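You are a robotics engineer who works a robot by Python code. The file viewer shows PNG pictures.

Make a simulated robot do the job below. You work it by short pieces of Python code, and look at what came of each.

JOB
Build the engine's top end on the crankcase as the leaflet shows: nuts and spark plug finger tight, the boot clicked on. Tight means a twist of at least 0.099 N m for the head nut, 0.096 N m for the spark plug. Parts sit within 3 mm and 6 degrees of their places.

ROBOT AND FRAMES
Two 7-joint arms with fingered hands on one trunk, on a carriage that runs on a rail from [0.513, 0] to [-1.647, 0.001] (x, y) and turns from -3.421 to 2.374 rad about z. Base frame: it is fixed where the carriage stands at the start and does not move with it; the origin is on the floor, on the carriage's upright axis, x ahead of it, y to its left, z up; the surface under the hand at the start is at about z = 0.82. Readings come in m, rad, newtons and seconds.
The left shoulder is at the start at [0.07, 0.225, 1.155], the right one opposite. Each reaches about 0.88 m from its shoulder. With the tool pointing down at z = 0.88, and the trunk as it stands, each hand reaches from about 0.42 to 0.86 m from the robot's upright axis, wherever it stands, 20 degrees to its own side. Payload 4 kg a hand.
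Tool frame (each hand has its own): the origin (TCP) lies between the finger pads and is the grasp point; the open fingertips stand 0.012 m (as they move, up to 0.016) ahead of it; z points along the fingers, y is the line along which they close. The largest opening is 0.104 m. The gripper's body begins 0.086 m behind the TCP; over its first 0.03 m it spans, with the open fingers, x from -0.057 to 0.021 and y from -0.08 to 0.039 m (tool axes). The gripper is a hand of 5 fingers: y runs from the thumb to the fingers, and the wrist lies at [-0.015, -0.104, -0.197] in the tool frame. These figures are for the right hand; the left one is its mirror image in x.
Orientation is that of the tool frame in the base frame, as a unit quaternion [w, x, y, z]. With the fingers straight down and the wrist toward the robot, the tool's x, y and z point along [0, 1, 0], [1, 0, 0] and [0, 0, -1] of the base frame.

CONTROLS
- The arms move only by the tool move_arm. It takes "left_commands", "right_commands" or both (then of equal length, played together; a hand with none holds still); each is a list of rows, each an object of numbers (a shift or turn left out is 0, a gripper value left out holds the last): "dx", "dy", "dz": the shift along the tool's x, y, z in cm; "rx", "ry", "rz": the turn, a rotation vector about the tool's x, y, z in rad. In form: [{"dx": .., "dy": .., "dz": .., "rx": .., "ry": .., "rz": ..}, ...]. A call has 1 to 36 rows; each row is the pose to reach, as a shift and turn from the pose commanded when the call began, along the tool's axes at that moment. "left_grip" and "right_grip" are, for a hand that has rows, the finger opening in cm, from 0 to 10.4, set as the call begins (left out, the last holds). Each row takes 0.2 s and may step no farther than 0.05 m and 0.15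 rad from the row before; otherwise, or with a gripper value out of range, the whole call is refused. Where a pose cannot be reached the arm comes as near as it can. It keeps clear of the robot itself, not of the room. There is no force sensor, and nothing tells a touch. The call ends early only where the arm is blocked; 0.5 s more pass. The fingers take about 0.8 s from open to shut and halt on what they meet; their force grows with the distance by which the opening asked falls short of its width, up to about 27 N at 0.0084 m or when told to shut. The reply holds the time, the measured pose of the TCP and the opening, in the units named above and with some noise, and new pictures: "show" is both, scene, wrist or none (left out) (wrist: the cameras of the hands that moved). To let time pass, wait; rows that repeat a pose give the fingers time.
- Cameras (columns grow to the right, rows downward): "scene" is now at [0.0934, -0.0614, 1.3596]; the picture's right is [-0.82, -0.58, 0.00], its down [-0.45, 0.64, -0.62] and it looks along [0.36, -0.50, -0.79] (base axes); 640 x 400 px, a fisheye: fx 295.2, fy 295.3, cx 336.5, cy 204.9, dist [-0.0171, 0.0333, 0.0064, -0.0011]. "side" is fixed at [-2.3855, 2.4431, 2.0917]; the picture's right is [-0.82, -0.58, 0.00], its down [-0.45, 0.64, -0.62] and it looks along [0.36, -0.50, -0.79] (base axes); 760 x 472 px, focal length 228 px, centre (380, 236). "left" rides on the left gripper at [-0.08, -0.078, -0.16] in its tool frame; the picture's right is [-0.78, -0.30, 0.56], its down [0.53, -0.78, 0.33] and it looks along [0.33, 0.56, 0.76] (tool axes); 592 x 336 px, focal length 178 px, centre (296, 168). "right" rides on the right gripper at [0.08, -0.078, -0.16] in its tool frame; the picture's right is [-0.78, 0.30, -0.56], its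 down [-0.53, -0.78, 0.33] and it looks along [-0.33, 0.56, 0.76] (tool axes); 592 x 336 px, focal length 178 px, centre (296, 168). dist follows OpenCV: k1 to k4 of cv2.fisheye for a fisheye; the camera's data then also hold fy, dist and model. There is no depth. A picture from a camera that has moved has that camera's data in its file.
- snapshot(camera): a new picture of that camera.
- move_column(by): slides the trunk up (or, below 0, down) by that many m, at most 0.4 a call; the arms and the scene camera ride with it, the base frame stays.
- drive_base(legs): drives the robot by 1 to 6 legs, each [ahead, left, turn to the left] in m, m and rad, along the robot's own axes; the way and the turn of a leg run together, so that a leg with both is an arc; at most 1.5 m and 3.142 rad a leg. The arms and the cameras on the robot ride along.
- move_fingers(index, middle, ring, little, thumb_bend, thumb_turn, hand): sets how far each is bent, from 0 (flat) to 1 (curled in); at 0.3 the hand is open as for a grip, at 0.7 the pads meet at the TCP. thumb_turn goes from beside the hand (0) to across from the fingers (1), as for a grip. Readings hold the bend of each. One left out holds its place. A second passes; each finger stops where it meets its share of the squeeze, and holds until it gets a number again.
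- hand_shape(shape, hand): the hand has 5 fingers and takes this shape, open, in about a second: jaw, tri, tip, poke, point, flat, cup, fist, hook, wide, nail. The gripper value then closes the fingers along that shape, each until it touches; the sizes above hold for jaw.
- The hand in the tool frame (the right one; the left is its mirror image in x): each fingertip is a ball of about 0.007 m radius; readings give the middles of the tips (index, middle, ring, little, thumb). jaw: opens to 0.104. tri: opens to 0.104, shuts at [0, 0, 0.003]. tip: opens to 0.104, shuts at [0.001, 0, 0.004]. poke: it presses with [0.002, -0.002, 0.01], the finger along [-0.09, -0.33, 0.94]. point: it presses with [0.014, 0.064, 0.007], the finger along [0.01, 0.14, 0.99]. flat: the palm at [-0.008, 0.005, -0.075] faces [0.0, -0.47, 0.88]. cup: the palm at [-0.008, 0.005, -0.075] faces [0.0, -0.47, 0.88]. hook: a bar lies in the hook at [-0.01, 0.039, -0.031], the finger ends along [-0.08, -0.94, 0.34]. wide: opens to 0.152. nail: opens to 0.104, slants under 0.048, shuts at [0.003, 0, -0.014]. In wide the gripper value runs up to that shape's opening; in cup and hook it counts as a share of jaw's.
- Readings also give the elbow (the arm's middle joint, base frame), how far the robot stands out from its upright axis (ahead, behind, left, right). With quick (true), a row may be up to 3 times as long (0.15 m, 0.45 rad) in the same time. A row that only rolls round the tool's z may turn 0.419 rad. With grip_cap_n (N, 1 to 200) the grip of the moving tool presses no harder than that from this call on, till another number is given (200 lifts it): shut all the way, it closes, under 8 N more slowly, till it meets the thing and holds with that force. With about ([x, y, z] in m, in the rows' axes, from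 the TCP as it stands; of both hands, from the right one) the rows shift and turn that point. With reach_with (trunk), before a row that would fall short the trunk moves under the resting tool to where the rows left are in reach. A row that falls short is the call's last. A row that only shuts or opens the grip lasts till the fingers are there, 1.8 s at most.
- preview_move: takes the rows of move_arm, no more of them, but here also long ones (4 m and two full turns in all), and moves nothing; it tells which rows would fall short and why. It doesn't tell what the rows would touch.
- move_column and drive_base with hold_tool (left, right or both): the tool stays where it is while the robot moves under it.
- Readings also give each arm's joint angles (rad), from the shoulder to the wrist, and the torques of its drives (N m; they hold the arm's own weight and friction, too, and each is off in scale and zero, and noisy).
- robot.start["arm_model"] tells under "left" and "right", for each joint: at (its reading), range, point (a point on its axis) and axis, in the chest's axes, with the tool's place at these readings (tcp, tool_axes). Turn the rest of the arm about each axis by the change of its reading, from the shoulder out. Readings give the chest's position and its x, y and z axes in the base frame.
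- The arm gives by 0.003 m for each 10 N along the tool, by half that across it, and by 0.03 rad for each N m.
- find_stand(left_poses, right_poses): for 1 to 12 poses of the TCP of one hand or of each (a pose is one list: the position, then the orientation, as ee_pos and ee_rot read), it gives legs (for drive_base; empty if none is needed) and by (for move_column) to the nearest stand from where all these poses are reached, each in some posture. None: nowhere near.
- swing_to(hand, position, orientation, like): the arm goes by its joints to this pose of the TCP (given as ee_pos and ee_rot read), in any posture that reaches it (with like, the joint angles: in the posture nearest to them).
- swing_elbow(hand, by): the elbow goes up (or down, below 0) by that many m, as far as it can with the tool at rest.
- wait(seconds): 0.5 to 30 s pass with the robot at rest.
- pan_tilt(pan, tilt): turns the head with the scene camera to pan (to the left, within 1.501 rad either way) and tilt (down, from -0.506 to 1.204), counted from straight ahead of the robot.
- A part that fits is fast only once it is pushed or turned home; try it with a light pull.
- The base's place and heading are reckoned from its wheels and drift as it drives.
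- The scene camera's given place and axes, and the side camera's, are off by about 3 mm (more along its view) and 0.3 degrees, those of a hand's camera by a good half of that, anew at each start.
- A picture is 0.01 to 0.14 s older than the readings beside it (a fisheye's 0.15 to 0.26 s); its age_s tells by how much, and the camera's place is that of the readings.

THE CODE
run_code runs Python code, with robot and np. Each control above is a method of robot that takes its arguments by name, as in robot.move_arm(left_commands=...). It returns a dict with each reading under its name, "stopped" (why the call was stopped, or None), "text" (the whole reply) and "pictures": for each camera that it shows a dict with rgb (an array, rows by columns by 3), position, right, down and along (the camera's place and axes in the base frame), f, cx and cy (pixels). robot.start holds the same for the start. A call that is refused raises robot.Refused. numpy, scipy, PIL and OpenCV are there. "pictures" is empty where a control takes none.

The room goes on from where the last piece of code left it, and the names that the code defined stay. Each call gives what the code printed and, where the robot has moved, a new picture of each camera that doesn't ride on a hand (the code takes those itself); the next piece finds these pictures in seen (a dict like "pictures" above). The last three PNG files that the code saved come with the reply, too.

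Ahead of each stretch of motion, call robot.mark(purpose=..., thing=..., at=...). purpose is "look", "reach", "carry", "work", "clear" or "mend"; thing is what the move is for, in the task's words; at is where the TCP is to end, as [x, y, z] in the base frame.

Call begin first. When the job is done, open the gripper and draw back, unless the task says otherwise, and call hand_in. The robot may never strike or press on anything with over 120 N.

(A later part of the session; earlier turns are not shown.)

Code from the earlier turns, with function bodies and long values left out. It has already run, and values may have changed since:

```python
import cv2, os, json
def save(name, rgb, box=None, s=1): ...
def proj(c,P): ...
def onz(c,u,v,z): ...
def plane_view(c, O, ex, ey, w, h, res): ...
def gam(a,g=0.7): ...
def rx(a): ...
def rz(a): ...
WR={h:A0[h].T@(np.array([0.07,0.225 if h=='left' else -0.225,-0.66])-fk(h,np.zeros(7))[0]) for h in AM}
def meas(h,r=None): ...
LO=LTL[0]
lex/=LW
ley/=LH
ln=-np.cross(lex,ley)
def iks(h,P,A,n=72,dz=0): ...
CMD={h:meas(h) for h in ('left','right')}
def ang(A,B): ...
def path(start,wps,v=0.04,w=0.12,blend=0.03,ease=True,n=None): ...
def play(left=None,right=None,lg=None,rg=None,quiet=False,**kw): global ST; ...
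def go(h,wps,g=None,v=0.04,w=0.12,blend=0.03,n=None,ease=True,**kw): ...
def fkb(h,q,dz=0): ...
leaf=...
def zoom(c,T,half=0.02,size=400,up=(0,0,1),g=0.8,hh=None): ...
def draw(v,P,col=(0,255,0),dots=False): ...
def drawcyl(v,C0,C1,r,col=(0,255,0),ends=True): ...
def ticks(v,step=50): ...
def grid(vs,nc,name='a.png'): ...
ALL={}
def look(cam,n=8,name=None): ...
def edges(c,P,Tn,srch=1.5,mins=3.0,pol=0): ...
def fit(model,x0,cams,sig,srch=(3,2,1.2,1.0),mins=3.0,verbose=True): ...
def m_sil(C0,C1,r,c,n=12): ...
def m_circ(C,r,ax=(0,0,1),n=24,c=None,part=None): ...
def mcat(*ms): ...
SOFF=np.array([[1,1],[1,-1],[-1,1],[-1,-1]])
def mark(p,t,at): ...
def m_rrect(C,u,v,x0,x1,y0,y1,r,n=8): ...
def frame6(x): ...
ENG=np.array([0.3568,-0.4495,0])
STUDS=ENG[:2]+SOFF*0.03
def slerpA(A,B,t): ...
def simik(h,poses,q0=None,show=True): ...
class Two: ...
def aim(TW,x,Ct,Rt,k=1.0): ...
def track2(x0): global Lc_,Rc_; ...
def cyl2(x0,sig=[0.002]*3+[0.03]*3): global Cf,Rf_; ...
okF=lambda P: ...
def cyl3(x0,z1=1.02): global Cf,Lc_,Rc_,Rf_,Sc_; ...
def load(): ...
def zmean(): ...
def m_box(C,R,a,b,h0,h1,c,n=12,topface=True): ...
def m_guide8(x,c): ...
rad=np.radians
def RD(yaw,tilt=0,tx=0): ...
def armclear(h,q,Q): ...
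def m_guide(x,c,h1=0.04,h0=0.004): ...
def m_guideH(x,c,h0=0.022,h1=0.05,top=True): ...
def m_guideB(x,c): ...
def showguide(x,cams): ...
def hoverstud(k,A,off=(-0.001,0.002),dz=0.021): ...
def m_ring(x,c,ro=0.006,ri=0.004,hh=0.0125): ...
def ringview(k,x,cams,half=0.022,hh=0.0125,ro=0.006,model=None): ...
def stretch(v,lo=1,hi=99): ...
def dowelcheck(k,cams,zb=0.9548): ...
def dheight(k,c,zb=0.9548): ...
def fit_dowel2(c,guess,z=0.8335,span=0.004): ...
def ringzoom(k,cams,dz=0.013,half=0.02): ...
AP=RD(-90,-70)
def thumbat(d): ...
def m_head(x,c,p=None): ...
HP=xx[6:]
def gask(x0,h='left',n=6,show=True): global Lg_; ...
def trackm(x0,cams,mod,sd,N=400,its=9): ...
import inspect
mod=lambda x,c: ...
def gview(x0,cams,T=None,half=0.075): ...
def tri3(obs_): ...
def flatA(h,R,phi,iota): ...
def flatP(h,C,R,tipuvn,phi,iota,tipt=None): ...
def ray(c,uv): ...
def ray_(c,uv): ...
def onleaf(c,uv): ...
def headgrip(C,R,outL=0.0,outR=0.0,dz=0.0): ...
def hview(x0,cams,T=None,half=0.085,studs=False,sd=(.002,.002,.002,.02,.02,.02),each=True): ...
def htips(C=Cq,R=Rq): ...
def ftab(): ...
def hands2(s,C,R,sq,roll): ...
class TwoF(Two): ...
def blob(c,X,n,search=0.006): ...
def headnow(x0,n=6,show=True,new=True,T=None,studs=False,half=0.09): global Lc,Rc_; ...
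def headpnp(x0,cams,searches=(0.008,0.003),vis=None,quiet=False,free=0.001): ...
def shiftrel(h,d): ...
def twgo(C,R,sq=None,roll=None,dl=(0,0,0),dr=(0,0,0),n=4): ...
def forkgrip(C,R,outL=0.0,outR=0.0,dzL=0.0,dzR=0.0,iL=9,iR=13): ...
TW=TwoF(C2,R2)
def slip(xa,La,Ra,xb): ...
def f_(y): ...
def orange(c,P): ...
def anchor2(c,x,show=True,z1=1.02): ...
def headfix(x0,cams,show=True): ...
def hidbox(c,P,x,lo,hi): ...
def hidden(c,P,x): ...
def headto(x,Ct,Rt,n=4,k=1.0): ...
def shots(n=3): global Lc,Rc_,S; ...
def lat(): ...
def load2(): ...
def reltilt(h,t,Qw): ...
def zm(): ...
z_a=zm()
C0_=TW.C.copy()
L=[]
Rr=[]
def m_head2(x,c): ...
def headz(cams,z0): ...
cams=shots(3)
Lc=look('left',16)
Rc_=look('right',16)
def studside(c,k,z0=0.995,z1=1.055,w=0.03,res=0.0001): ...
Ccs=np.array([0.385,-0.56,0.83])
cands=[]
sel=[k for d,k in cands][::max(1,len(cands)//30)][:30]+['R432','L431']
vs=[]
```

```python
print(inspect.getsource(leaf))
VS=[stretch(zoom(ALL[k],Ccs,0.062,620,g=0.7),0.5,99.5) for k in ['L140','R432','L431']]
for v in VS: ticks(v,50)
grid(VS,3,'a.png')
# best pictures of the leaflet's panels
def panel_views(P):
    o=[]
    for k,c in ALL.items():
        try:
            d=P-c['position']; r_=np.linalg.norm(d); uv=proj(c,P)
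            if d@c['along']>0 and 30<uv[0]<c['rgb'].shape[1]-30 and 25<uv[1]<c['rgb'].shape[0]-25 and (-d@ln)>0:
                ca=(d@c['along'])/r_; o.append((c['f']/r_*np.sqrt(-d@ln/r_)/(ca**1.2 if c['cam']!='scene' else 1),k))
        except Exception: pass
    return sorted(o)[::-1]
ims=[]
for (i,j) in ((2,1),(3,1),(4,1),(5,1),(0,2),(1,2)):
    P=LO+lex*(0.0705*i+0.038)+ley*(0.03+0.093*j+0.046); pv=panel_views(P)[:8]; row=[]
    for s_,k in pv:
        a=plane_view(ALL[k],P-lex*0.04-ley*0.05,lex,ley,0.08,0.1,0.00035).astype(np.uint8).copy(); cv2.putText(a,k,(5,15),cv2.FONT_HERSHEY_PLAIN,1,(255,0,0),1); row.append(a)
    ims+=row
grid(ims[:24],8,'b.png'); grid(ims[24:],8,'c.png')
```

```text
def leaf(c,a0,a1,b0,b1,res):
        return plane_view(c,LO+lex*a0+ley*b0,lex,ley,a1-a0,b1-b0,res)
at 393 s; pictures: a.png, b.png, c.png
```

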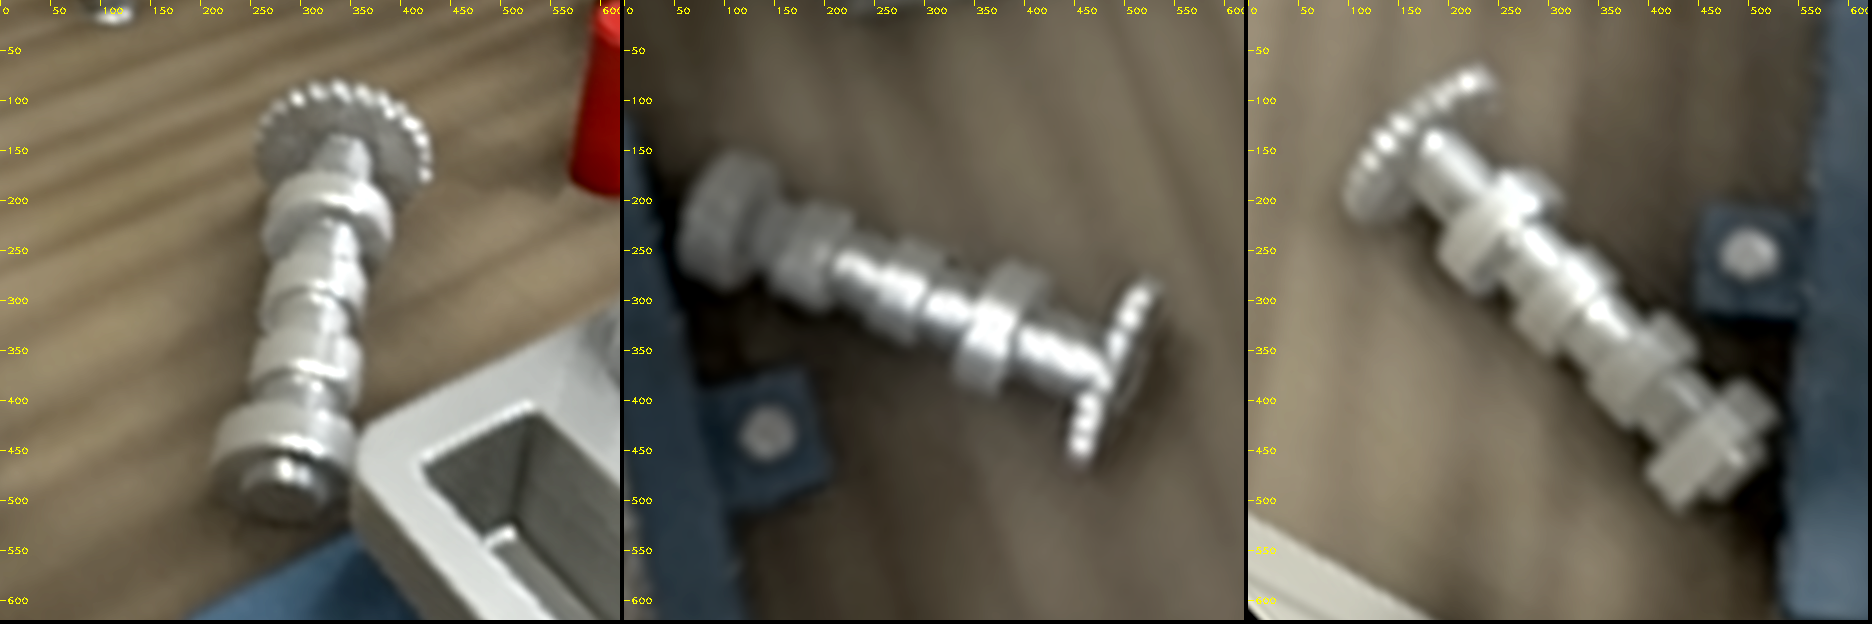

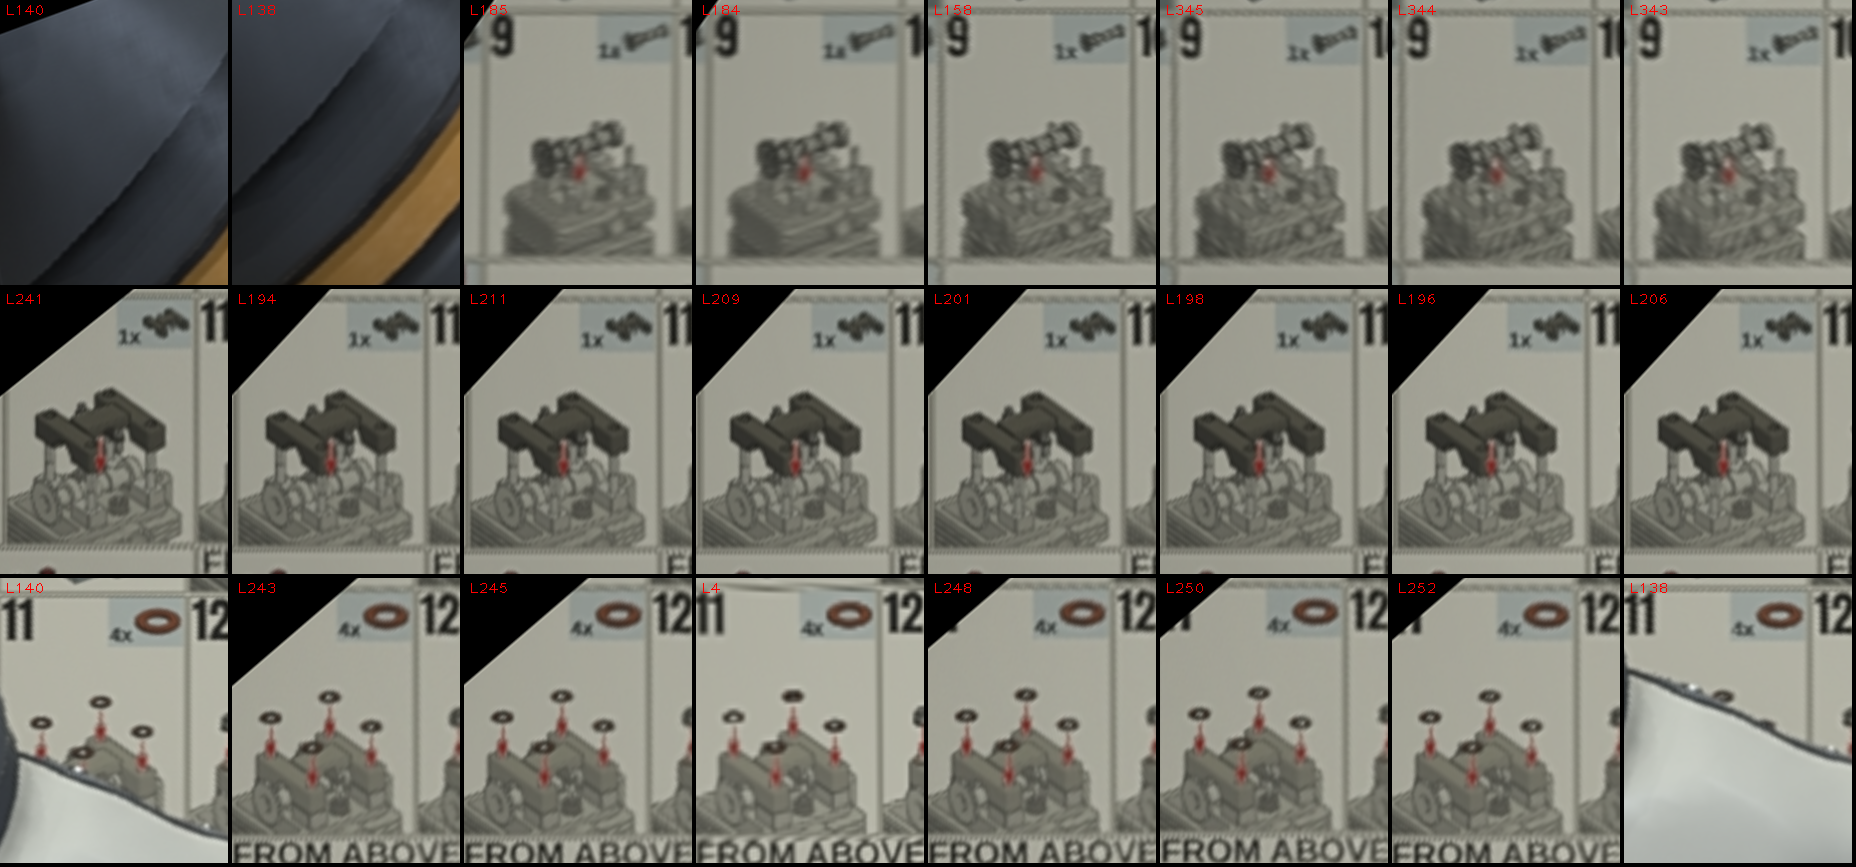

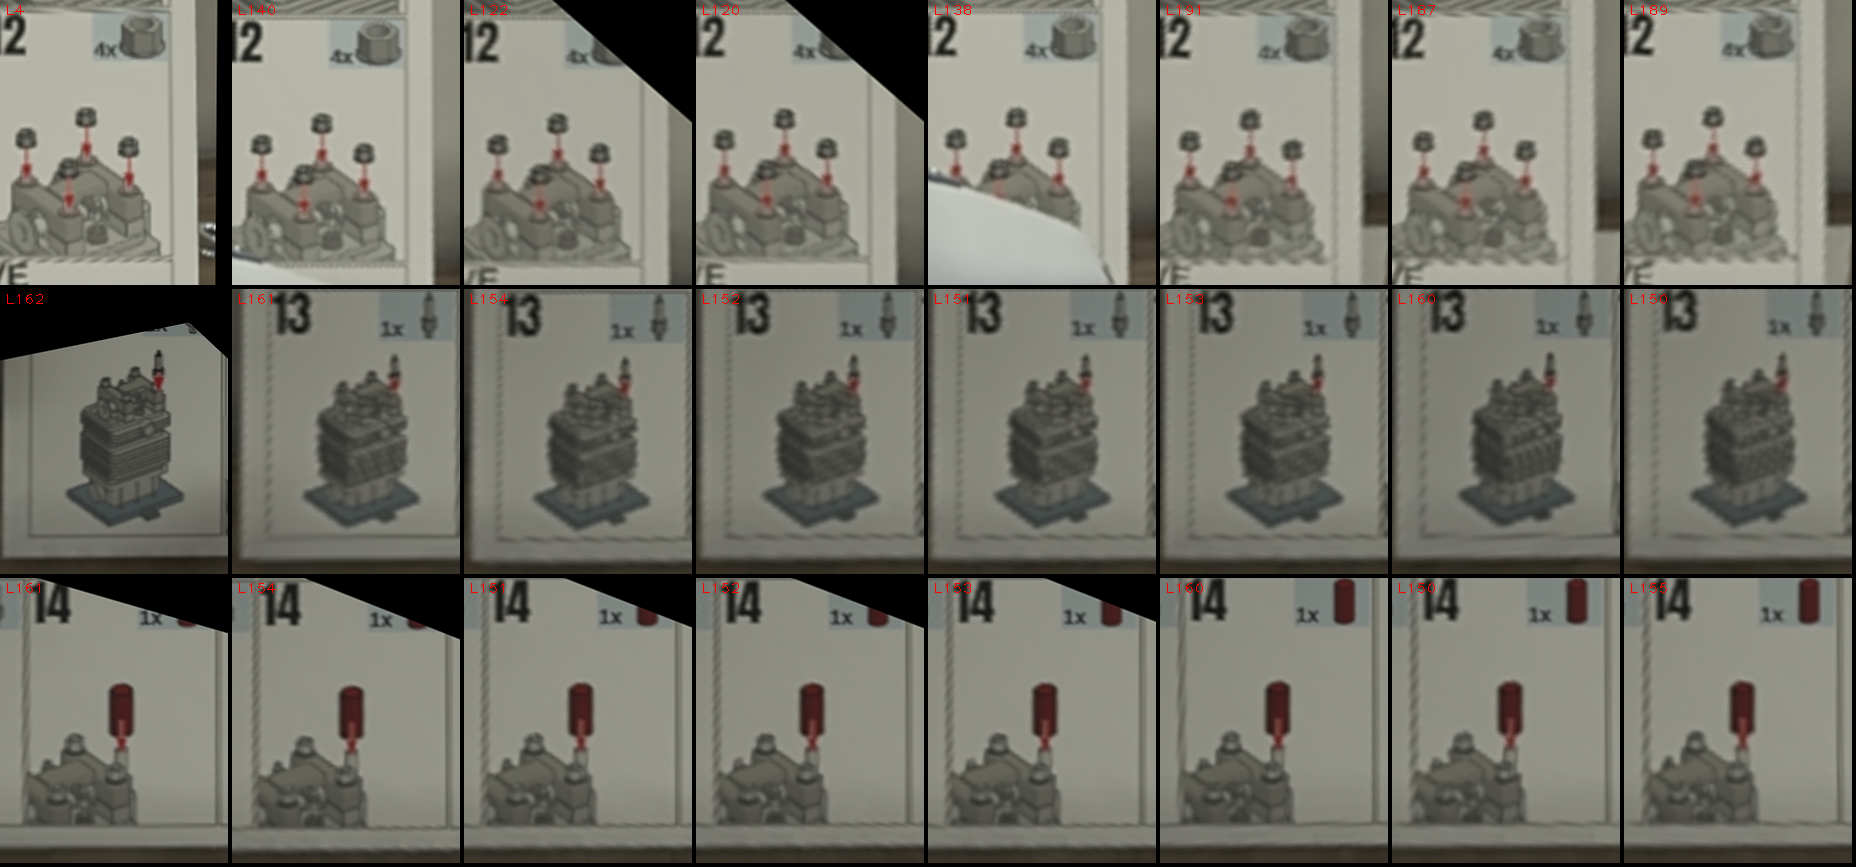

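```python
b1,e1_=tri3([(VS[0],(285,455)),(VS[1],(105,220)),(VS[2],(463,445))]); b2,e2_=tri3([(VS[0],(328,228)),(VS[1],(377,327)),(VS[2],(248,232))]); sp,e3_=tri3([(VS[0],(342,158)),(VS[1],(483,372)),(VS[2],(170,143))])
print(b1,b2,sp,e1_,e2_,e3_,np.linalg.norm(b2-b1),np.linalg.norm(sp-b2))
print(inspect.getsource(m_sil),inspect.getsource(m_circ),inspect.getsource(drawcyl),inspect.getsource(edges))
CS=[(-0.0345,-0.0255,0.013),(0.0255,0.0345,0.013),(-0.015,-0.006,0.0095),(0.006,0.015,0.0095),(0.0515,0.0555,0.019),(0.036,0.05,0.0065)]
def csframe(x): 
    d=np.array([np.cos(x[3])*np.cos(x[4]),np.sin(x[3])*np.cos(x[4]),np.sin(x[4])]); return np.array(x[:3]),d
def m_cs(x,c):
    C,d=csframe(x); ms=[]; s=np.sign((c['position']-C)@d)
    for a,b,r_ in (CS[0],CS[1],CS[4],CS[5]):
        ms.append(m_sil(C+a*d,C+b*d,r_,c,5))
        if r_>0.01:
            for t,face in ((b,s>0),(a,s<0)):
                P,T=m_circ(C+t*d,r_,d,20); ms.append((P,T))
    return mcat(*ms)
d=(sp-b1)/np.linalg.norm(sp-b1); xcs=np.r_[(b1+b2)/2,np.arctan2(d[1],d[0]),np.arcsin(d[2])]; print(xcs[:3],np.degrees(xcs[3:]))
cams=[ALL[k] for k in ['L140','R432','L431']]
vs=[stretch(zoom(c,Ccs,0.062,620,g=0.7),0.5,99.5) for c in cams]
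for v,c in zip(vs,cams): draw(v,m_cs(xcs,c)[0],dots=True)
grid(vs,3,'a.png')
```

```text
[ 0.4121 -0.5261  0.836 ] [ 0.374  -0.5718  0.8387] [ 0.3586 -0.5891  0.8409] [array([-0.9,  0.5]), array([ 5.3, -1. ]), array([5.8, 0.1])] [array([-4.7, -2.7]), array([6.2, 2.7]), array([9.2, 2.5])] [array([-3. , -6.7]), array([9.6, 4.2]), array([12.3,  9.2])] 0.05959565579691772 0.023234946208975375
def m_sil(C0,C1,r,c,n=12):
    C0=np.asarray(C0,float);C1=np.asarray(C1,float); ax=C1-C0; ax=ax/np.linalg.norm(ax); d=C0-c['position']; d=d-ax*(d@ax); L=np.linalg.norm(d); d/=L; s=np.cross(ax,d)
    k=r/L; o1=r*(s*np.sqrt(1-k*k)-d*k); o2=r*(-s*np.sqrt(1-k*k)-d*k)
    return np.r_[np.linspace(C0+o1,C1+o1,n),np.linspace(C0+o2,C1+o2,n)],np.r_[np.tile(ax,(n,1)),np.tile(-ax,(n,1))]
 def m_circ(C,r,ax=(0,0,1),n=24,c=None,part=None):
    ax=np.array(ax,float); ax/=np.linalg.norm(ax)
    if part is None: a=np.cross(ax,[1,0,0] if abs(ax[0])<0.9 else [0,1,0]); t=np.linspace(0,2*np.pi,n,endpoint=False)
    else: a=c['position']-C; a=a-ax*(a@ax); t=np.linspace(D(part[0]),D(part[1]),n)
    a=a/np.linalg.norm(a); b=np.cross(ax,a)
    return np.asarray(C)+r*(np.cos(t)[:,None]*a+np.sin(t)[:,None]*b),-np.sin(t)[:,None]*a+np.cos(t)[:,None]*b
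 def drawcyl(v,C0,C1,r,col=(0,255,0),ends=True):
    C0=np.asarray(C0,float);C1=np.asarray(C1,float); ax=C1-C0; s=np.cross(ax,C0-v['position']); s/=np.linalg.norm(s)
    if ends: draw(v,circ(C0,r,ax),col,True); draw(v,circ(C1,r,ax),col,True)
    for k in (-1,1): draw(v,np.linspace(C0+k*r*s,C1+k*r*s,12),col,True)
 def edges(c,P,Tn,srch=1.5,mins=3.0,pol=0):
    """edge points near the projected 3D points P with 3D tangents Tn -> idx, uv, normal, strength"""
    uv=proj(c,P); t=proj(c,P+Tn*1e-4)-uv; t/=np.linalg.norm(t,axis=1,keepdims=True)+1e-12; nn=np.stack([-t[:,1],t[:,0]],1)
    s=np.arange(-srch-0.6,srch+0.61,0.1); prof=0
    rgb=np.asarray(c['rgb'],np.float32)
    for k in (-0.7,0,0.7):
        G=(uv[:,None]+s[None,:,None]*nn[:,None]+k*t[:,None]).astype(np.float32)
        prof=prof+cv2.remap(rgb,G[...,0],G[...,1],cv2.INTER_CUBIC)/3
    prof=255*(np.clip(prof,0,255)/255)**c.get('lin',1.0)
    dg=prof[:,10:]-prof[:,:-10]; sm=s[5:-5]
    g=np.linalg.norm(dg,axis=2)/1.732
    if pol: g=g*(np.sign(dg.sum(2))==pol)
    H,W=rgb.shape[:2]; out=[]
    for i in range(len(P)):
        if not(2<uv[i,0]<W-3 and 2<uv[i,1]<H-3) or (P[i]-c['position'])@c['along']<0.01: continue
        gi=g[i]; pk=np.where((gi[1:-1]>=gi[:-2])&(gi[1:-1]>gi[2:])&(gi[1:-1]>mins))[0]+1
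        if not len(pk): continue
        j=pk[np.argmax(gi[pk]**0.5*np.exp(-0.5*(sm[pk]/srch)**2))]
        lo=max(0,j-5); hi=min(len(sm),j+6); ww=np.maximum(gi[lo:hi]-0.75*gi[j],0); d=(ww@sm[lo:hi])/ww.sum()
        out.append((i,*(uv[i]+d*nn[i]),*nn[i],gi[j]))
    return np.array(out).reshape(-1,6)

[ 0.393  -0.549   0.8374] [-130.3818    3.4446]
at 393 s; pictures: a.png
```

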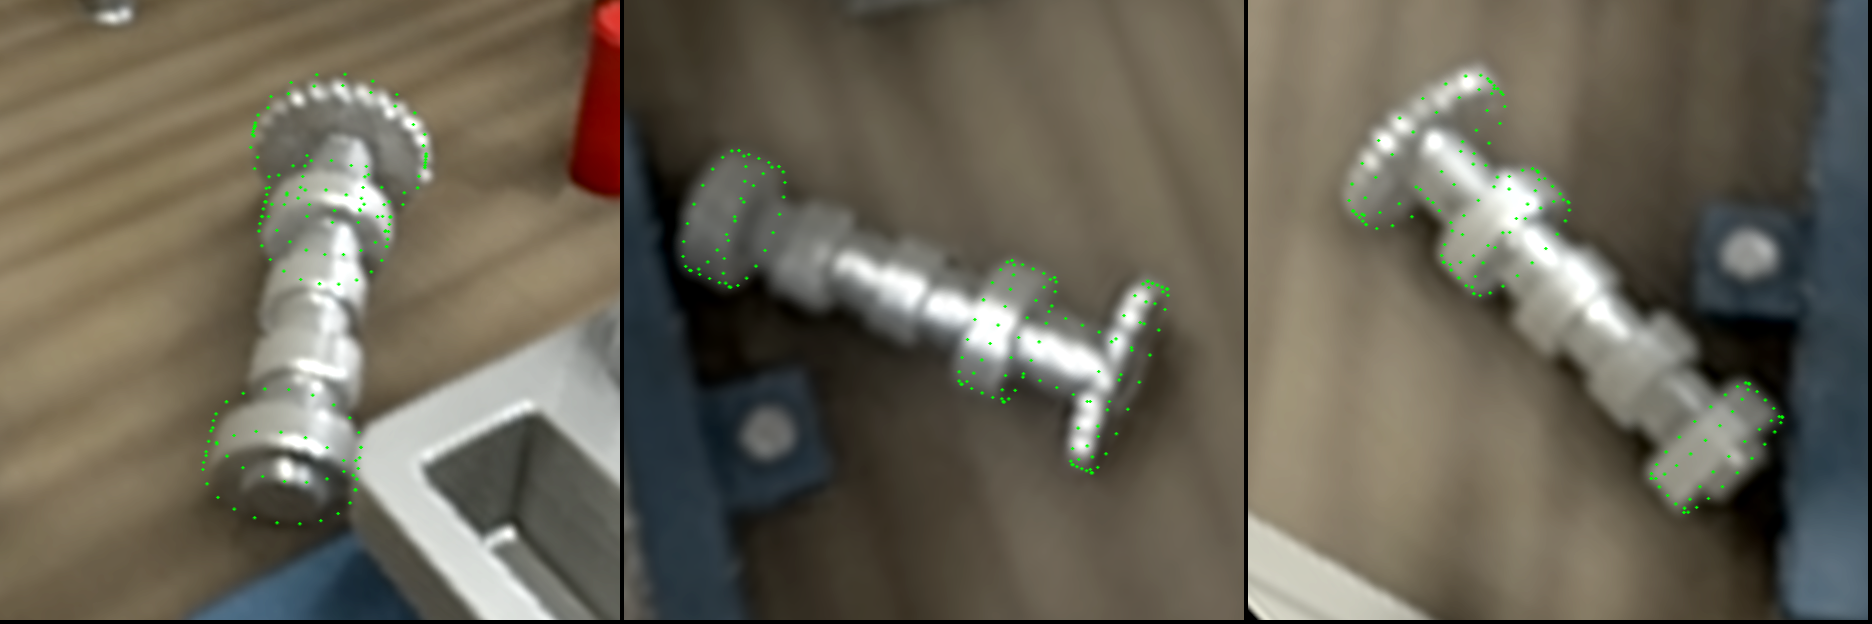

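```python
Ccs,dcs=csframe(xcs); Gc=Ccs+0.0105*dcs; Gc[2]=0.8367
def camA(d,lam,dyaw=0):
    xt=rz(rad(dyaw))@d; yt=np.cross([0,0,-1.],xt); yt/=np.linalg.norm(yt); A=np.c_[xt,yt,np.cross(xt,yt)]; return A@rx(rad(lam))
Ag=camA(dcs,11,5); print(Ag.round(2))
def leafclear(Q):
    a=np.clip((Q-LO)@lex,0,0.425); b=np.clip((Q-LO)@ley,0,0.31); return np.linalg.norm(Q-(LO+a*lex+b*ley))
Pg=Gc+Ag@[0,0,0.004]
for lam,dy in ((11,5),(-11,5),(8,8),(14,8)):
    A=camA(dcs,lam,dy); W=Pg+A@WR['left']; print(lam,dy,'wrist',W.round(3),'leaflet %.3f'%leafclear(W),'knuckles',[(Pg+A@p).round(3) for p in ([-0.018,0.052,-0.025],[-0.024,0.04,-0.075])],'cam',(Pg+A@[-0.08,-0.078,-0.16]).round(3),[len(iks('left',Pg,A,36,dz)) for dz in (0,-0.04,-0.07)])
```

```text
[[-0.58 -0.81  0.12]
 [-0.81  0.56 -0.16]
 [ 0.06 -0.19 -0.98]]
11 5 wrist [ 0.438 -0.597  1.047] leaflet 0.077 knuckles [array([ 0.352, -0.51 ,  0.846]), array([ 0.359, -0.504,  0.897])] cam [ 0.476 -0.511  1.   ] [56, 46, 37]
-11 5 wrist [ 0.498 -0.642  1.007] leaflet 0.020 knuckles [array([ 0.361, -0.514,  0.866]), array([ 0.383, -0.52 ,  0.912])] cam [ 0.525 -0.548  0.97 ] [0, 0, 0]
8 8 wrist [ 0.45  -0.6    1.043] leaflet 0.072 knuckles [array([ 0.35 , -0.512,  0.849]), array([ 0.36 , -0.507,  0.9  ])] cam [ 0.481 -0.511  0.997] [0, 55, 41]
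14 8 wrist [ 0.431 -0.588  1.05 ] leaflet 0.087 knuckles [array([ 0.349, -0.512,  0.843]), array([ 0.353, -0.504,  0.894])] cam [ 0.466 -0.501  1.002] [55, 40, 32]
at 393 s; pictures: none, as the robot has not moved
```

```python
Pl,Al=CMD['left']; Pr,Ar=CMD['right']
Pobs=np.array([0.225,-0.53,1.075])
wl=[(Pl+[0.032,0,0.002],Al),(Pl+[0.06,0,0.05],Al),(Pl+[0.075,-0.01,0.10],slerpA(Al,Ag,0.12))]
wr=[(Pr+[-0.04,0,0.002],Ar),(Pr+[-0.085,-0.01,0.035],Ar),(np.array([0.25,-0.50,1.11]),slerpA(Ar,AP,0.35)),(Pobs,AP)]
print(np.degrees(ang(Al,Ag)),np.degrees(ang(Ar,AP)))
pr=path(CMD['right'],wr,0.03,0.13,0.015); pl=path(CMD['left'],wl,0.025,0.13,0.015,n=9); print(len(pl),len(pr))
pr=path(CMD['right'],wr[:1],n=3)+path(wr[0],wr[1:],0.035,0.135,0.02); pl=path(CMD['left'],wl[:1],n=3)+path(wl[0],wl[1:],0.025,0.13,0.015,n=7); print(len(pl),len(pr))
ol=simik('left',pl); or_=simik('right',pr)
TFr=np.array([[0.012,0.095,-0.024],[-0.01,0.02,-0.005],[-0.032,0.097,-0.024],[-0.055,0.076,-0.036],[0.041,0.056,-0.047]])
print([round(float((p+TFr@a.T)[:,0].max()),3) for p,a in pr])
```

```text
149.3468421205143 85.78878206601986
9 16
10 17
[[ 0.5531  0.8888 -0.9186  1.7244  1.7411 -1.0451  1.9424  0.7542 -0.18    1.2406]
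 [ 0.5471  0.9072 -0.9075  1.7169  1.7635 -1.0545  1.9159  0.7582 -0.1764  1.2441]
 [ 0.5413  0.9251 -0.8966  1.7083  1.7856 -1.0645  1.8892  0.7621 -0.1729  1.2475]
 [ 0.5469  0.9421 -0.8874  1.7211  1.7985 -1.0755  1.8939  0.7658 -0.1715  1.2522]
 [ 0.5588  0.9755 -0.8685  1.7439  1.8255 -1.0983  1.902   0.7728 -0.1686  1.2616]
 [ 0.572   1.0081 -0.8504  1.7657  1.8514 -1.1199  1.9192  0.7793 -0.1658  1.271 ]
 [ 0.5906  1.0414 -0.8395  1.7987  1.863  -1.1293  2.0018  0.7855 -0.1633  1.2812]
 [ 0.6169  1.0732 -0.8351  1.84    1.8611 -1.132   2.1411  0.7912 -0.1616  1.2918]
 [ 0.6482  1.101  -0.8311  1.8773  1.858  -1.1409  2.2843  0.796  -0.1606  1.302 ]
 [ 0.6656  1.1131 -0.829   1.894   1.8564 -1.1481  2.356   0.798  -0.1605  1.3069]] [ 0.6656  1.1131 -0.829   1.894   1.8564 -1.1481  2.356   0.798  -0.1605  1.3069]
[[ 0.5233  0.3561 -0.9213  1.7946  0.9618 -1.2327  2.5118 -0.0511 -0.2537  1.152 ]
 [ 0.5058  0.4233 -0.8927  1.8343  1.0045 -1.2317  2.4829 -0.0733 -0.2463  1.156 ]
 [ 0.5251  0.5184 -0.8282  1.9018  1.0971 -1.2724  2.455  -0.1035 -0.2465  1.1716]
 [ 0.5148  0.6077 -0.8033  1.9414  1.0568 -1.1731  2.2742 -0.1305 -0.2377  1.1834]
 [ 0.4862  0.6858 -0.785   1.9531  1.0088 -1.0137  2.0564 -0.1531 -0.2246  1.1927]
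 [ 0.4318  0.7252 -0.7939  1.9408  0.9307 -0.8062  1.8497 -0.1642 -0.2085  1.1928]
 [ 0.3943  0.7555 -0.8249  1.8951  0.8965 -0.5648  1.6224 -0.1722 -0.1971  1.1941]
 [ 0.4257  0.7977 -0.9343  1.8138  0.9613 -0.2768  1.354  -0.1818 -0.1996  1.2048]
 [ 0.5903  0.8527 -1.2013  1.73    1.056   0.0176  1.193  -0.1925 -0.2247  1.2332]] [ 0.5903  0.8527 -1.2013  1.73    1.056   0.0176  1.193  -0.1925 -0.2247  1.2332]
[0.363, 0.35, 0.337, 0.323, 0.297, 0.28, 0.267, 0.254, 0.242, 0.236, 0.233, 0.23, 0.227, 0.224, 0.221, 0.218, 0.217]
at 393 s; pictures: none, as the robot has not moved
```

```python
AP2=RD(-90,-62); Pobs=np.array([0.225,-0.53,1.045])
wl=[(Pl+[0.032,0,0.002],Al),(Pl+[0.06,0,0.05],Al),(Pl+[0.085,0.0,0.095],slerpA(Al,RD(-130),0.3))]
wr=[(Pr+[-0.04,0,0.002],Ar),(Pr+[-0.085,-0.01,0.025],Ar),(np.array([0.255,-0.495,1.085]),slerpA(Ar,AP2,0.3)),(Pobs,AP2)]
pr=path(CMD['right'],wr[:1],n=3)+path(wr[0],wr[1:],0.035,0.138,0.02); pl=path(CMD['left'],wl[:1],n=3)+path(wl[0],wl[1:],0.025,0.13,0.015,n=10); print(len(pl),len(pr))
ol=simik('left',pl,show=False); or_=simik('right',pr,show=False); print(ol[-1],or_[-1],np.abs(or_[:,5]).min())
mark('clear','cylinder head',wl[-1][0])
r=play(left=pl,right=pr)
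if not r['stopped']:
    ST=robot.hand_shape(shape='tri',hand='left'); ST=robot.hand_shape(shape='nail',hand='right')
    cams=shots(10); z=headz(cams,1.008)
    v=stretch(zoom(Rc_,ENG+[-0.03,0,0.975],0.075,900,g=0.7),0.5,99.5); grid([v],1,'b.png')
```

```text
13 17
[ 0.7638  1.0206 -0.8318  1.8083  1.6947 -1.3398  1.4099  0.7827 -0.1909  1.2989] [ 0.4959  0.798  -1.0734  1.7195  0.8564 -0.1517  1.2351 -0.1803 -0.2133  1.2114] 0.15165254211654075
t 397.4 stopped: None
  left [ 0.4699 -0.4587  1.1622] err [ 0.3 -0.5  0.7] [ 0.3 -0.1 -0.2] gap 0.0 F [ 0.2 -0.1 -0.1] q [0.76, 1.02, -0.82, 1.81, 1.69, -1.35, 1.42]
  right [ 0.2252 -0.5299  1.0444] err [ 0.2  0.1 -0.6] [-0.3  0.2 -0.2] gap 0.0389 F [0.4 0.4 0. ] q [0.47, 0.8, -1.04, 1.73, 0.87, -0.16, 1.2]
L435 z 1.0050  R436 z 1.0080  S434 z 1.0070  all 1.0075
at 399 s; pictures: scene, side, a.png, b.png
```

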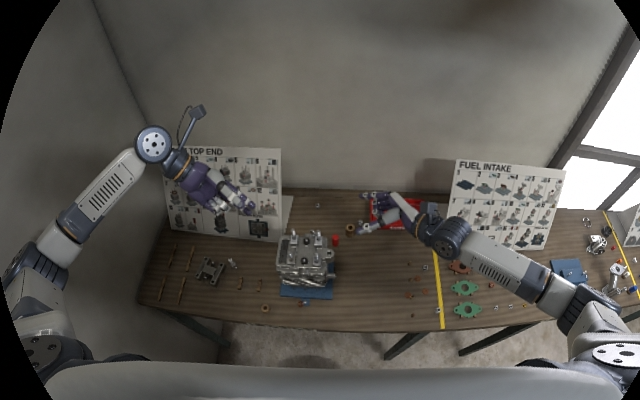

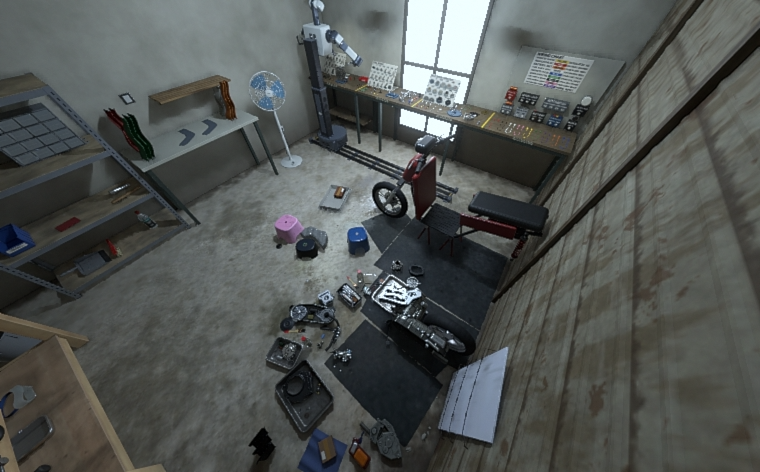

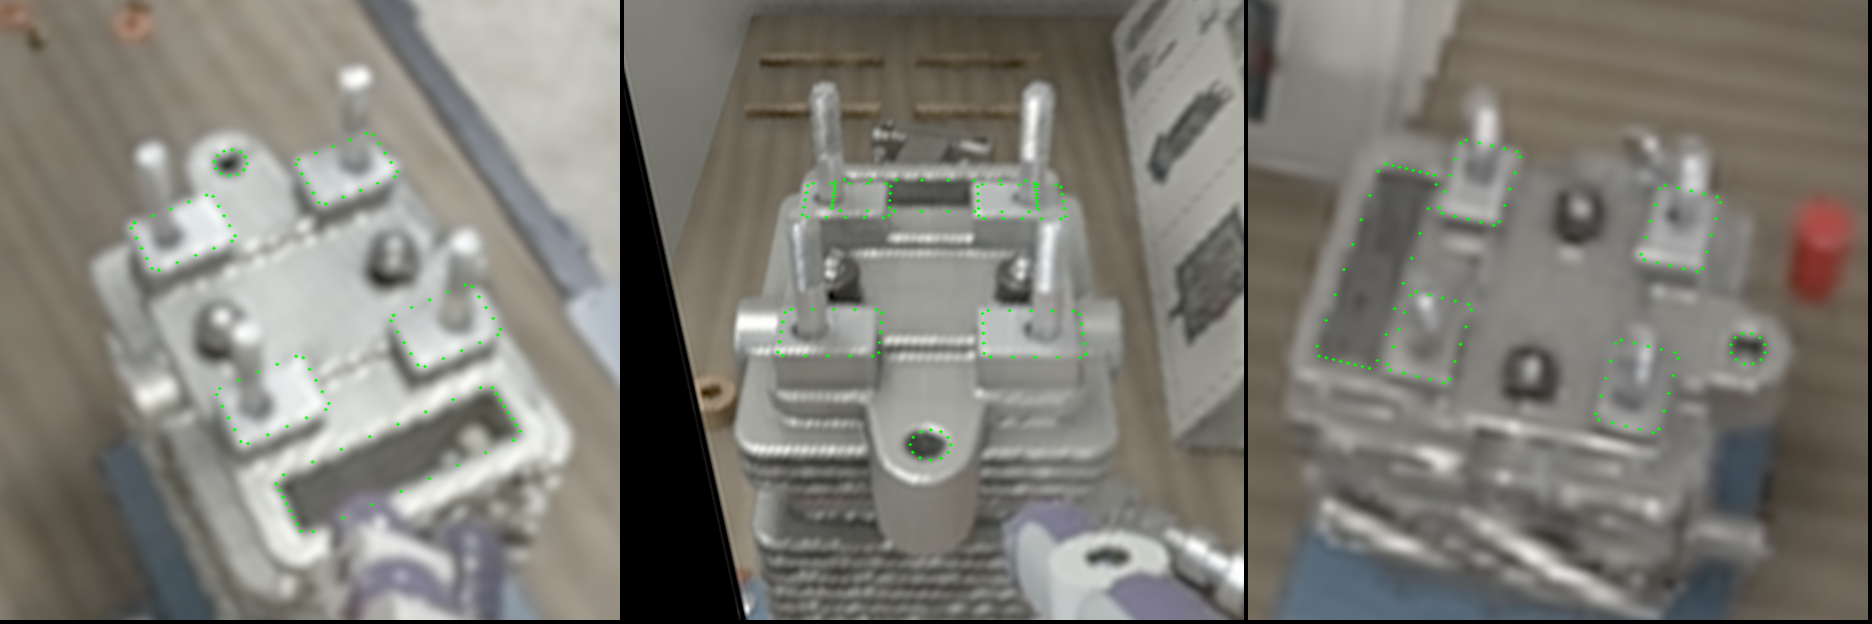

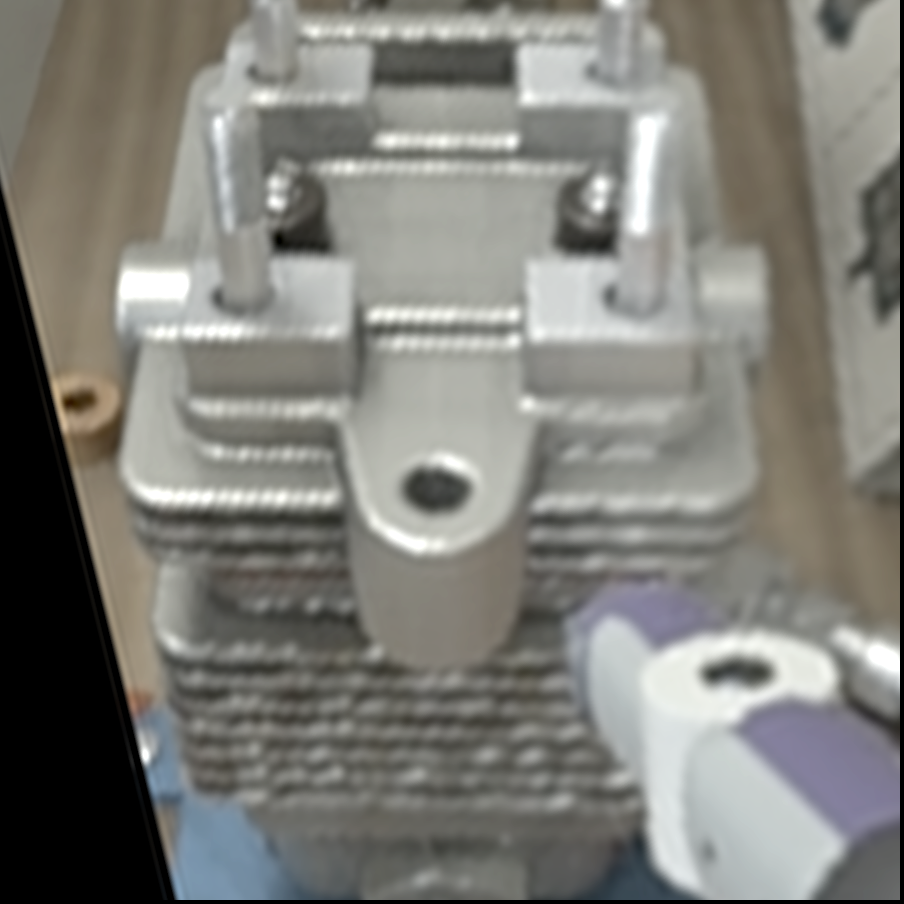

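```python
ZP=1.0078
def nearq(h,P,A,q0,dz=0,w=(1,1,1,1,.3,.3,.1)):
    o=iks(h,P,A,144,dz); 
    if not len(o): return None
    return o[np.argmin((((o[:,:7]-q0)*w)**2).sum(1)+0.5*np.maximum(0,0.4-o[:,10]))][:7]
def jpath(h,q0,q1,step=0.14,vstep=0.045,ease=True):
    ts=np.linspace(0,1,201); ps=[fkb(h,q0+t*(q1-q0))[:2] for t in ts]
    s=np.r_[0,np.cumsum([max(ang(a[1],b[1])/step,np.linalg.norm(a[0]-b[0])/vstep) for a,b in zip(ps[:-1],ps[1:])])]
    n=int(np.ceil(s[-1]+1)); w=np.ones(n); w[0]=w[-1]=0.5; u=np.cumsum(w)/w.sum()*s[-1]; tt=np.interp(u,s,ts)
    return [fkb(h,q0+t*(q1-q0))[:2] for t in tt],tt
H1=(Pg+[0.012,-0.028,0.13],camA(dcs,8,5))
q0=np.array(ST['left_joint angles']); q1=nearq('left',*H1,q0); print(q1); print(nearq('left',Pg,Ag,q1),nearq('left',Pg,Ag,q1,-0.05))
pl,tt=jpath('left',q0,q1); print(len(pl))
HANDPTS=np.array([[0,0.03,0.01],[0,-0.03,0.01],[-0.015,0.05,-0.025],[0.05,0.04,-0.04],[-0.02,-0.045,-0.03],[0.055,0.0,-0.06]])
def engclear(Q):
    q=np.abs(Q-ENG-[0.011,0,0.9])-[0.061,0.055,0.108]; d1=np.linalg.norm(np.maximum(q,0))+min(q.max(),0)
    return min([d1]+[np.linalg.norm(Q-np.r_[p,np.clip(Q[2],1.0,1.045)])-0.004 for p in STUDS])
for (P,A),t in list(zip(pl,tt))[::2]:
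    W=P+A@WR['left']; cam=P+A@[-0.08,-0.078,-0.16]
    print(P.round(3),'eng %.3f cam %.3f'%(min(engclear(P+A@p) for p in HANDPTS),engclear(cam)),'leaf w %.3f cam %.3f hand %.3f'%(leafclear(W),leafclear(cam),min(leafclear(P+A@p) for p in HANDPTS)),cam.round(2))
```

```text
[ 0.9326  0.2166 -0.9511  0.7868  1.336  -1.4928 -1.8728]
[ 0.8721 -0.0092 -0.9564  0.2833  1.2694 -1.219  -2.1663] [ 0.8286  0.1691 -0.9993  0.7227  1.2661 -1.3313 -1.9105]
23
[ 0.471 -0.461  1.158] eng 0.112 cam 0.319 leaf w 0.336 cam 0.289 hand 0.196 [ 0.54 -0.54  1.32]
[ 0.469 -0.474  1.14 ] eng 0.099 cam 0.305 leaf w 0.310 cam 0.282 hand 0.175 [ 0.52 -0.54  1.31]
[ 0.468 -0.486  1.121] eng 0.086 cam 0.288 leaf w 0.283 cam 0.275 hand 0.157 [ 0.51 -0.54  1.3 ]
[ 0.466 -0.498  1.1  ] eng 0.075 cam 0.269 leaf w 0.258 cam 0.268 hand 0.132 [ 0.5  -0.53  1.29]
[ 0.464 -0.509  1.079] eng 0.058 cam 0.249 leaf w 0.234 cam 0.260 hand 0.105 [ 0.49 -0.52  1.27]
[ 0.461 -0.522  1.058] eng 0.046 cam 0.227 leaf w 0.211 cam 0.252 hand 0.082 [ 0.48 -0.52  1.25]
[ 0.455 -0.534  1.038] eng 0.042 cam 0.207 leaf w 0.190 cam 0.243 hand 0.064 [ 0.48 -0.51  1.23]
[ 0.448 -0.546  1.019] eng 0.047 cam 0.188 leaf w 0.170 cam 0.233 hand 0.057 [ 0.49 -0.51  1.21]
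[ 0.439 -0.559  1.001] eng 0.050 cam 0.172 leaf w 0.153 cam 0.220 hand 0.053 [ 0.49 -0.51  1.18]
[ 0.427 -0.57   0.986] eng 0.044 cam 0.159 leaf w 0.137 cam 0.203 hand 0.058 [ 0.49 -0.52  1.16]
[ 0.412 -0.58   0.972] eng 0.040 cam 0.150 leaf w 0.123 cam 0.182 hand 0.041 [ 0.5  -0.53  1.14]
[ 0.399 -0.585  0.963] eng 0.037 cam 0.142 leaf w 0.114 cam 0.164 hand 0.036 [ 0.5  -0.54  1.13]
at 399 s; pictures: none, as the robot has not moved
```

```python
H1u=(H1[0]+[0,0,0.05],H1[1]); q1=nearq('left',*H1u,q0); pl,tt=jpath('left',q0,q1)
Pf,Af,_=fkb('left',q0); dP=CMD['left'][0]-Pf; dA=CMD['left'][1]@Af.T; Pe,Ae,_=fkb('left',q1); dPe=H1u[0]-Pe
pl=[(P+(1-t)*dP+t*dPe,slerpA(dA@A,A,t)) for (P,A),t in zip(pl,tt)]; pl[-1]=H1u
print(len(pl),min(engclear(P+A@p) for P,A in pl for p in HANDPTS),simik('left',pl,show=False)[-1])
mark('reach','camshaft',Pg)
r=play(left=pl,lg=3.6,grip_cap_n=12)
def column(by):
    global ST
    z0=ST['chest position'][2]; ST=robot.move_column(by=by); print('column',ST['chest position'][2]-z0,ST['stopped'])
    for h in CMD: CMD[h]=(CMD[h][0]+[0,0,by],CMD[h][1])
if not r['stopped']:
    column(-0.05); print(meas('left')[0]-CMD['left'][0],meas('right')[0]-CMD['right'][0],ST['left_fingertips'])
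    Lc=look('left',10); v=zoom(Lc,Gc+[0,0,0.02],0.1,800,g=0.7); draw(v,m_cs(xcs,Lc)[0],dots=True); grid([v],1); save('b.png',gam(Lc['rgb'],0.8),s=2)
```

```text
23 0.04314249079537859 [ 1.0198  0.3077 -1.0865  0.9409  1.4914 -1.5037 -1.7524  0.5948 -0.3434  1.2621]
t 404.5 stopped: None
  left [ 0.3978 -0.5853  1.0138] err [-0.9  0.3  1. ] [ 0.2 -0.1 -0.2] gap 0.0335 F [-0.2  0.2  0.3] q [1.02, 0.3, -1.08, 0.94, 1.48, -1.52, -1.75]
column -0.04949999999999988 None
[0.0015 0.0006 0.0014] [ 0.0002  0.0002 -0.0001] [[-0.0091, 0.025, 0.0035], [0.0091, 0.0249, 0.0042], [0.0251, -0.0071, -0.0548], [0.0372, -0.0073, -0.0622], [-0.0002, -0.0259, 0.0028]]
at 406 s; pictures: scene, side, a.png, b.png
```

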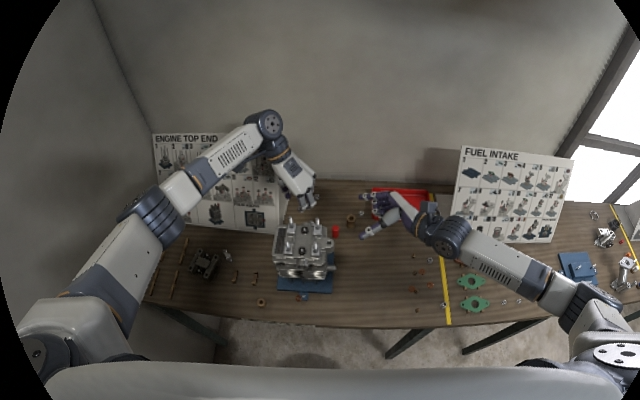

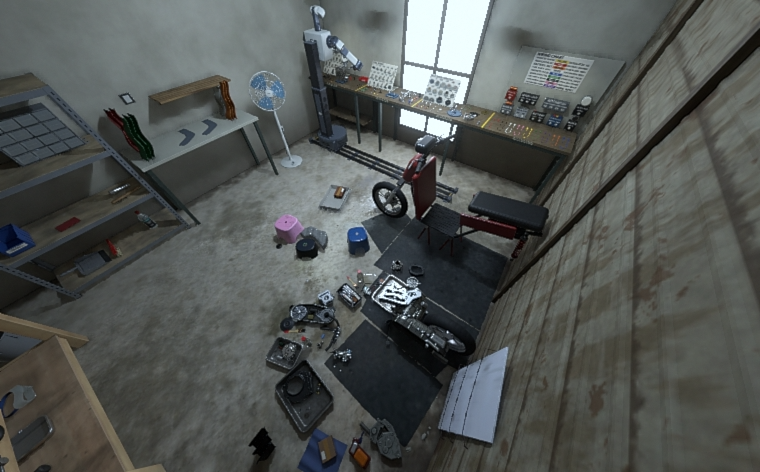

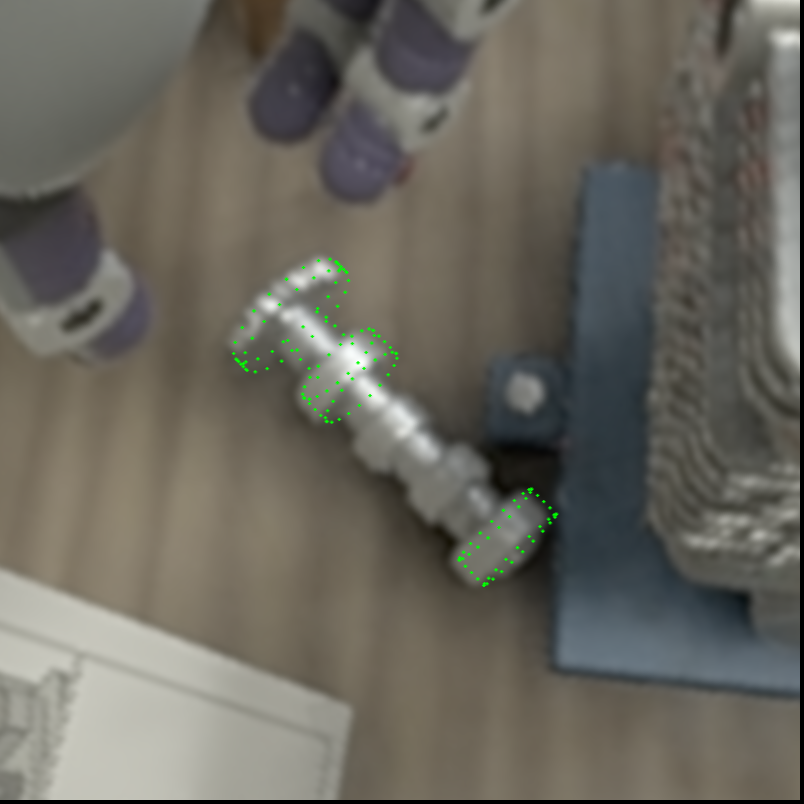

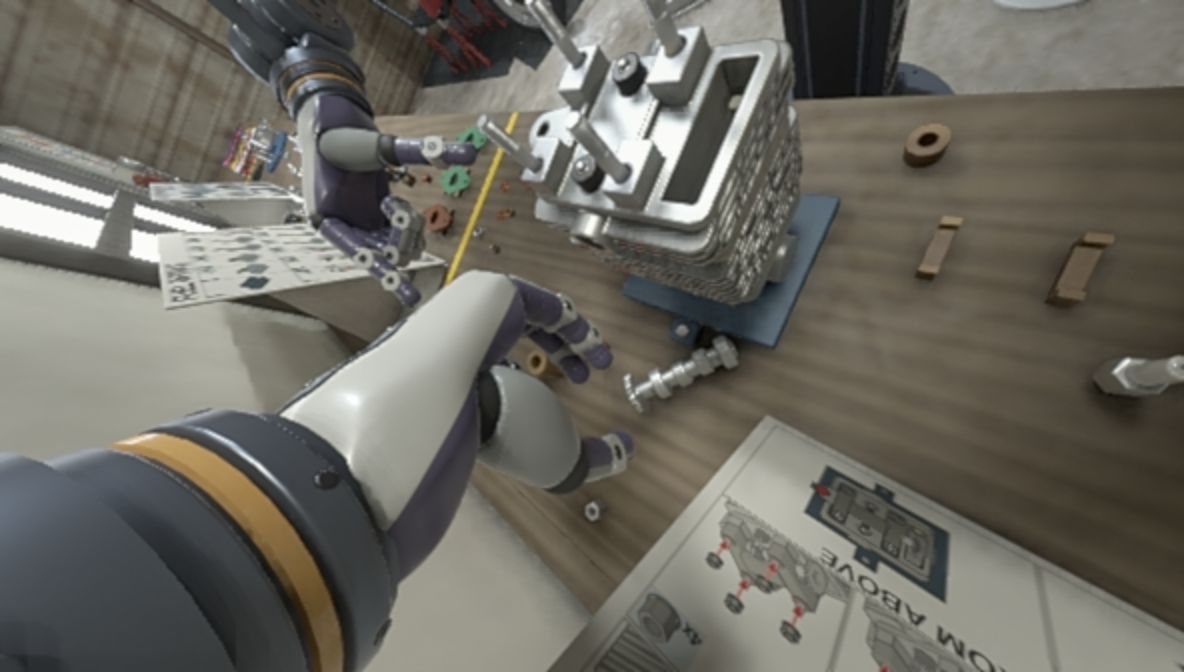

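```python
print([onz(v,*p,0.827).round(4) for p in ((489,442),(490,355),(560,445))])
def fitcs(x0,cams,sig=(.003,.003,.001,.05,.01),srch=(3,2,1.5,1.2)):
    def mod(x,c):
        C,d=csframe(x); ms=[]
        for a,b,r_ in ((-0.034,-0.026,0.0128),(0.026,0.034,0.0128),(0.0515,0.055,0.0183),(0.037,0.049,0.007),(-0.0145,-0.0065,0.0095),(0.0065,0.0145,0.0095),(-0.004,0.004,0.007)):
            ms.append(m_sil(C+a*d,C+b*d,r_,c,5))
        s=np.sign((c['position']-C)@d)
        for t,r_ in ((-0.0345,0.0128),(0.0345,0.0128),(-0.0255,0.0128),(0.0255,0.0128),(0.0555,0.0183),(0.051,0.0183)):
            P,T=m_circ(C+t*d,r_,d,24); m=np.abs((P-C-t*d)@np.cross(d,(c['position']-C)/np.linalg.norm(c['position']-C)))>0.6*r_
            ms.append((P[np.arange(24)%1==0],T))
        return mcat(*ms)
    return fit(mod,x0,cams,sig,srch=srch,mins=3)
xcs2=fitcs(xcs,[Lc,ALL['L140']]); print(xcs2[:3],np.degrees(xcs2[3:]))
Ccs,dcs=csframe(xcs2); Gc=Ccs+0.010*dcs; Gc[2]=0.8367
Ag=camA(dcs,8,4); Pg=Gc+Ag@[0,0,0.0005]
r=go('left',[(Pg+[0.006,-0.014,0.07],Ag),(Pg+[0.002,-0.004,0.027],Ag)],g=3.0,v=0.025,blend=0.02)
Lc=look('left',10); xcs3=fitcs(xcs2,[Lc]); print(xcs3[:3],np.degrees(xcs3[3:]))
v=zoom(Lc,Gc+[0,0,0.01],0.075,800,g=0.7); draw(v,m_cs(xcs3,Lc)[0],dots=True); grid([v],1)
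```

```text
[array([ 0.3839, -0.5326,  0.827 ]), array([ 0.3579, -0.5345,  0.827 ]), array([ 0.3826, -0.5133,  0.827 ])]
  fit [('L437', 179, 0.35), ('L140', 195, 0.31)]
[ 0.3918 -0.5506  0.8328] [-130.6135    4.8376]
t 407.4 stopped: None
  left [ 0.3868 -0.5629  0.863 ] err [-0.5 -0.7 -0.2] [ 0.2 -0.3  0. ] gap 0.0305 F [ 0.1 -0.1 -0.9] q [0.89, 0.23, -1.11, 0.79, 1.44, -1.35, -1.91]
  fit [('L438', 167, 0.35)]
[ 0.3914 -0.5512  0.8342] [-130.0714    4.9241]
at 407 s; pictures: scene, side, a.png
```

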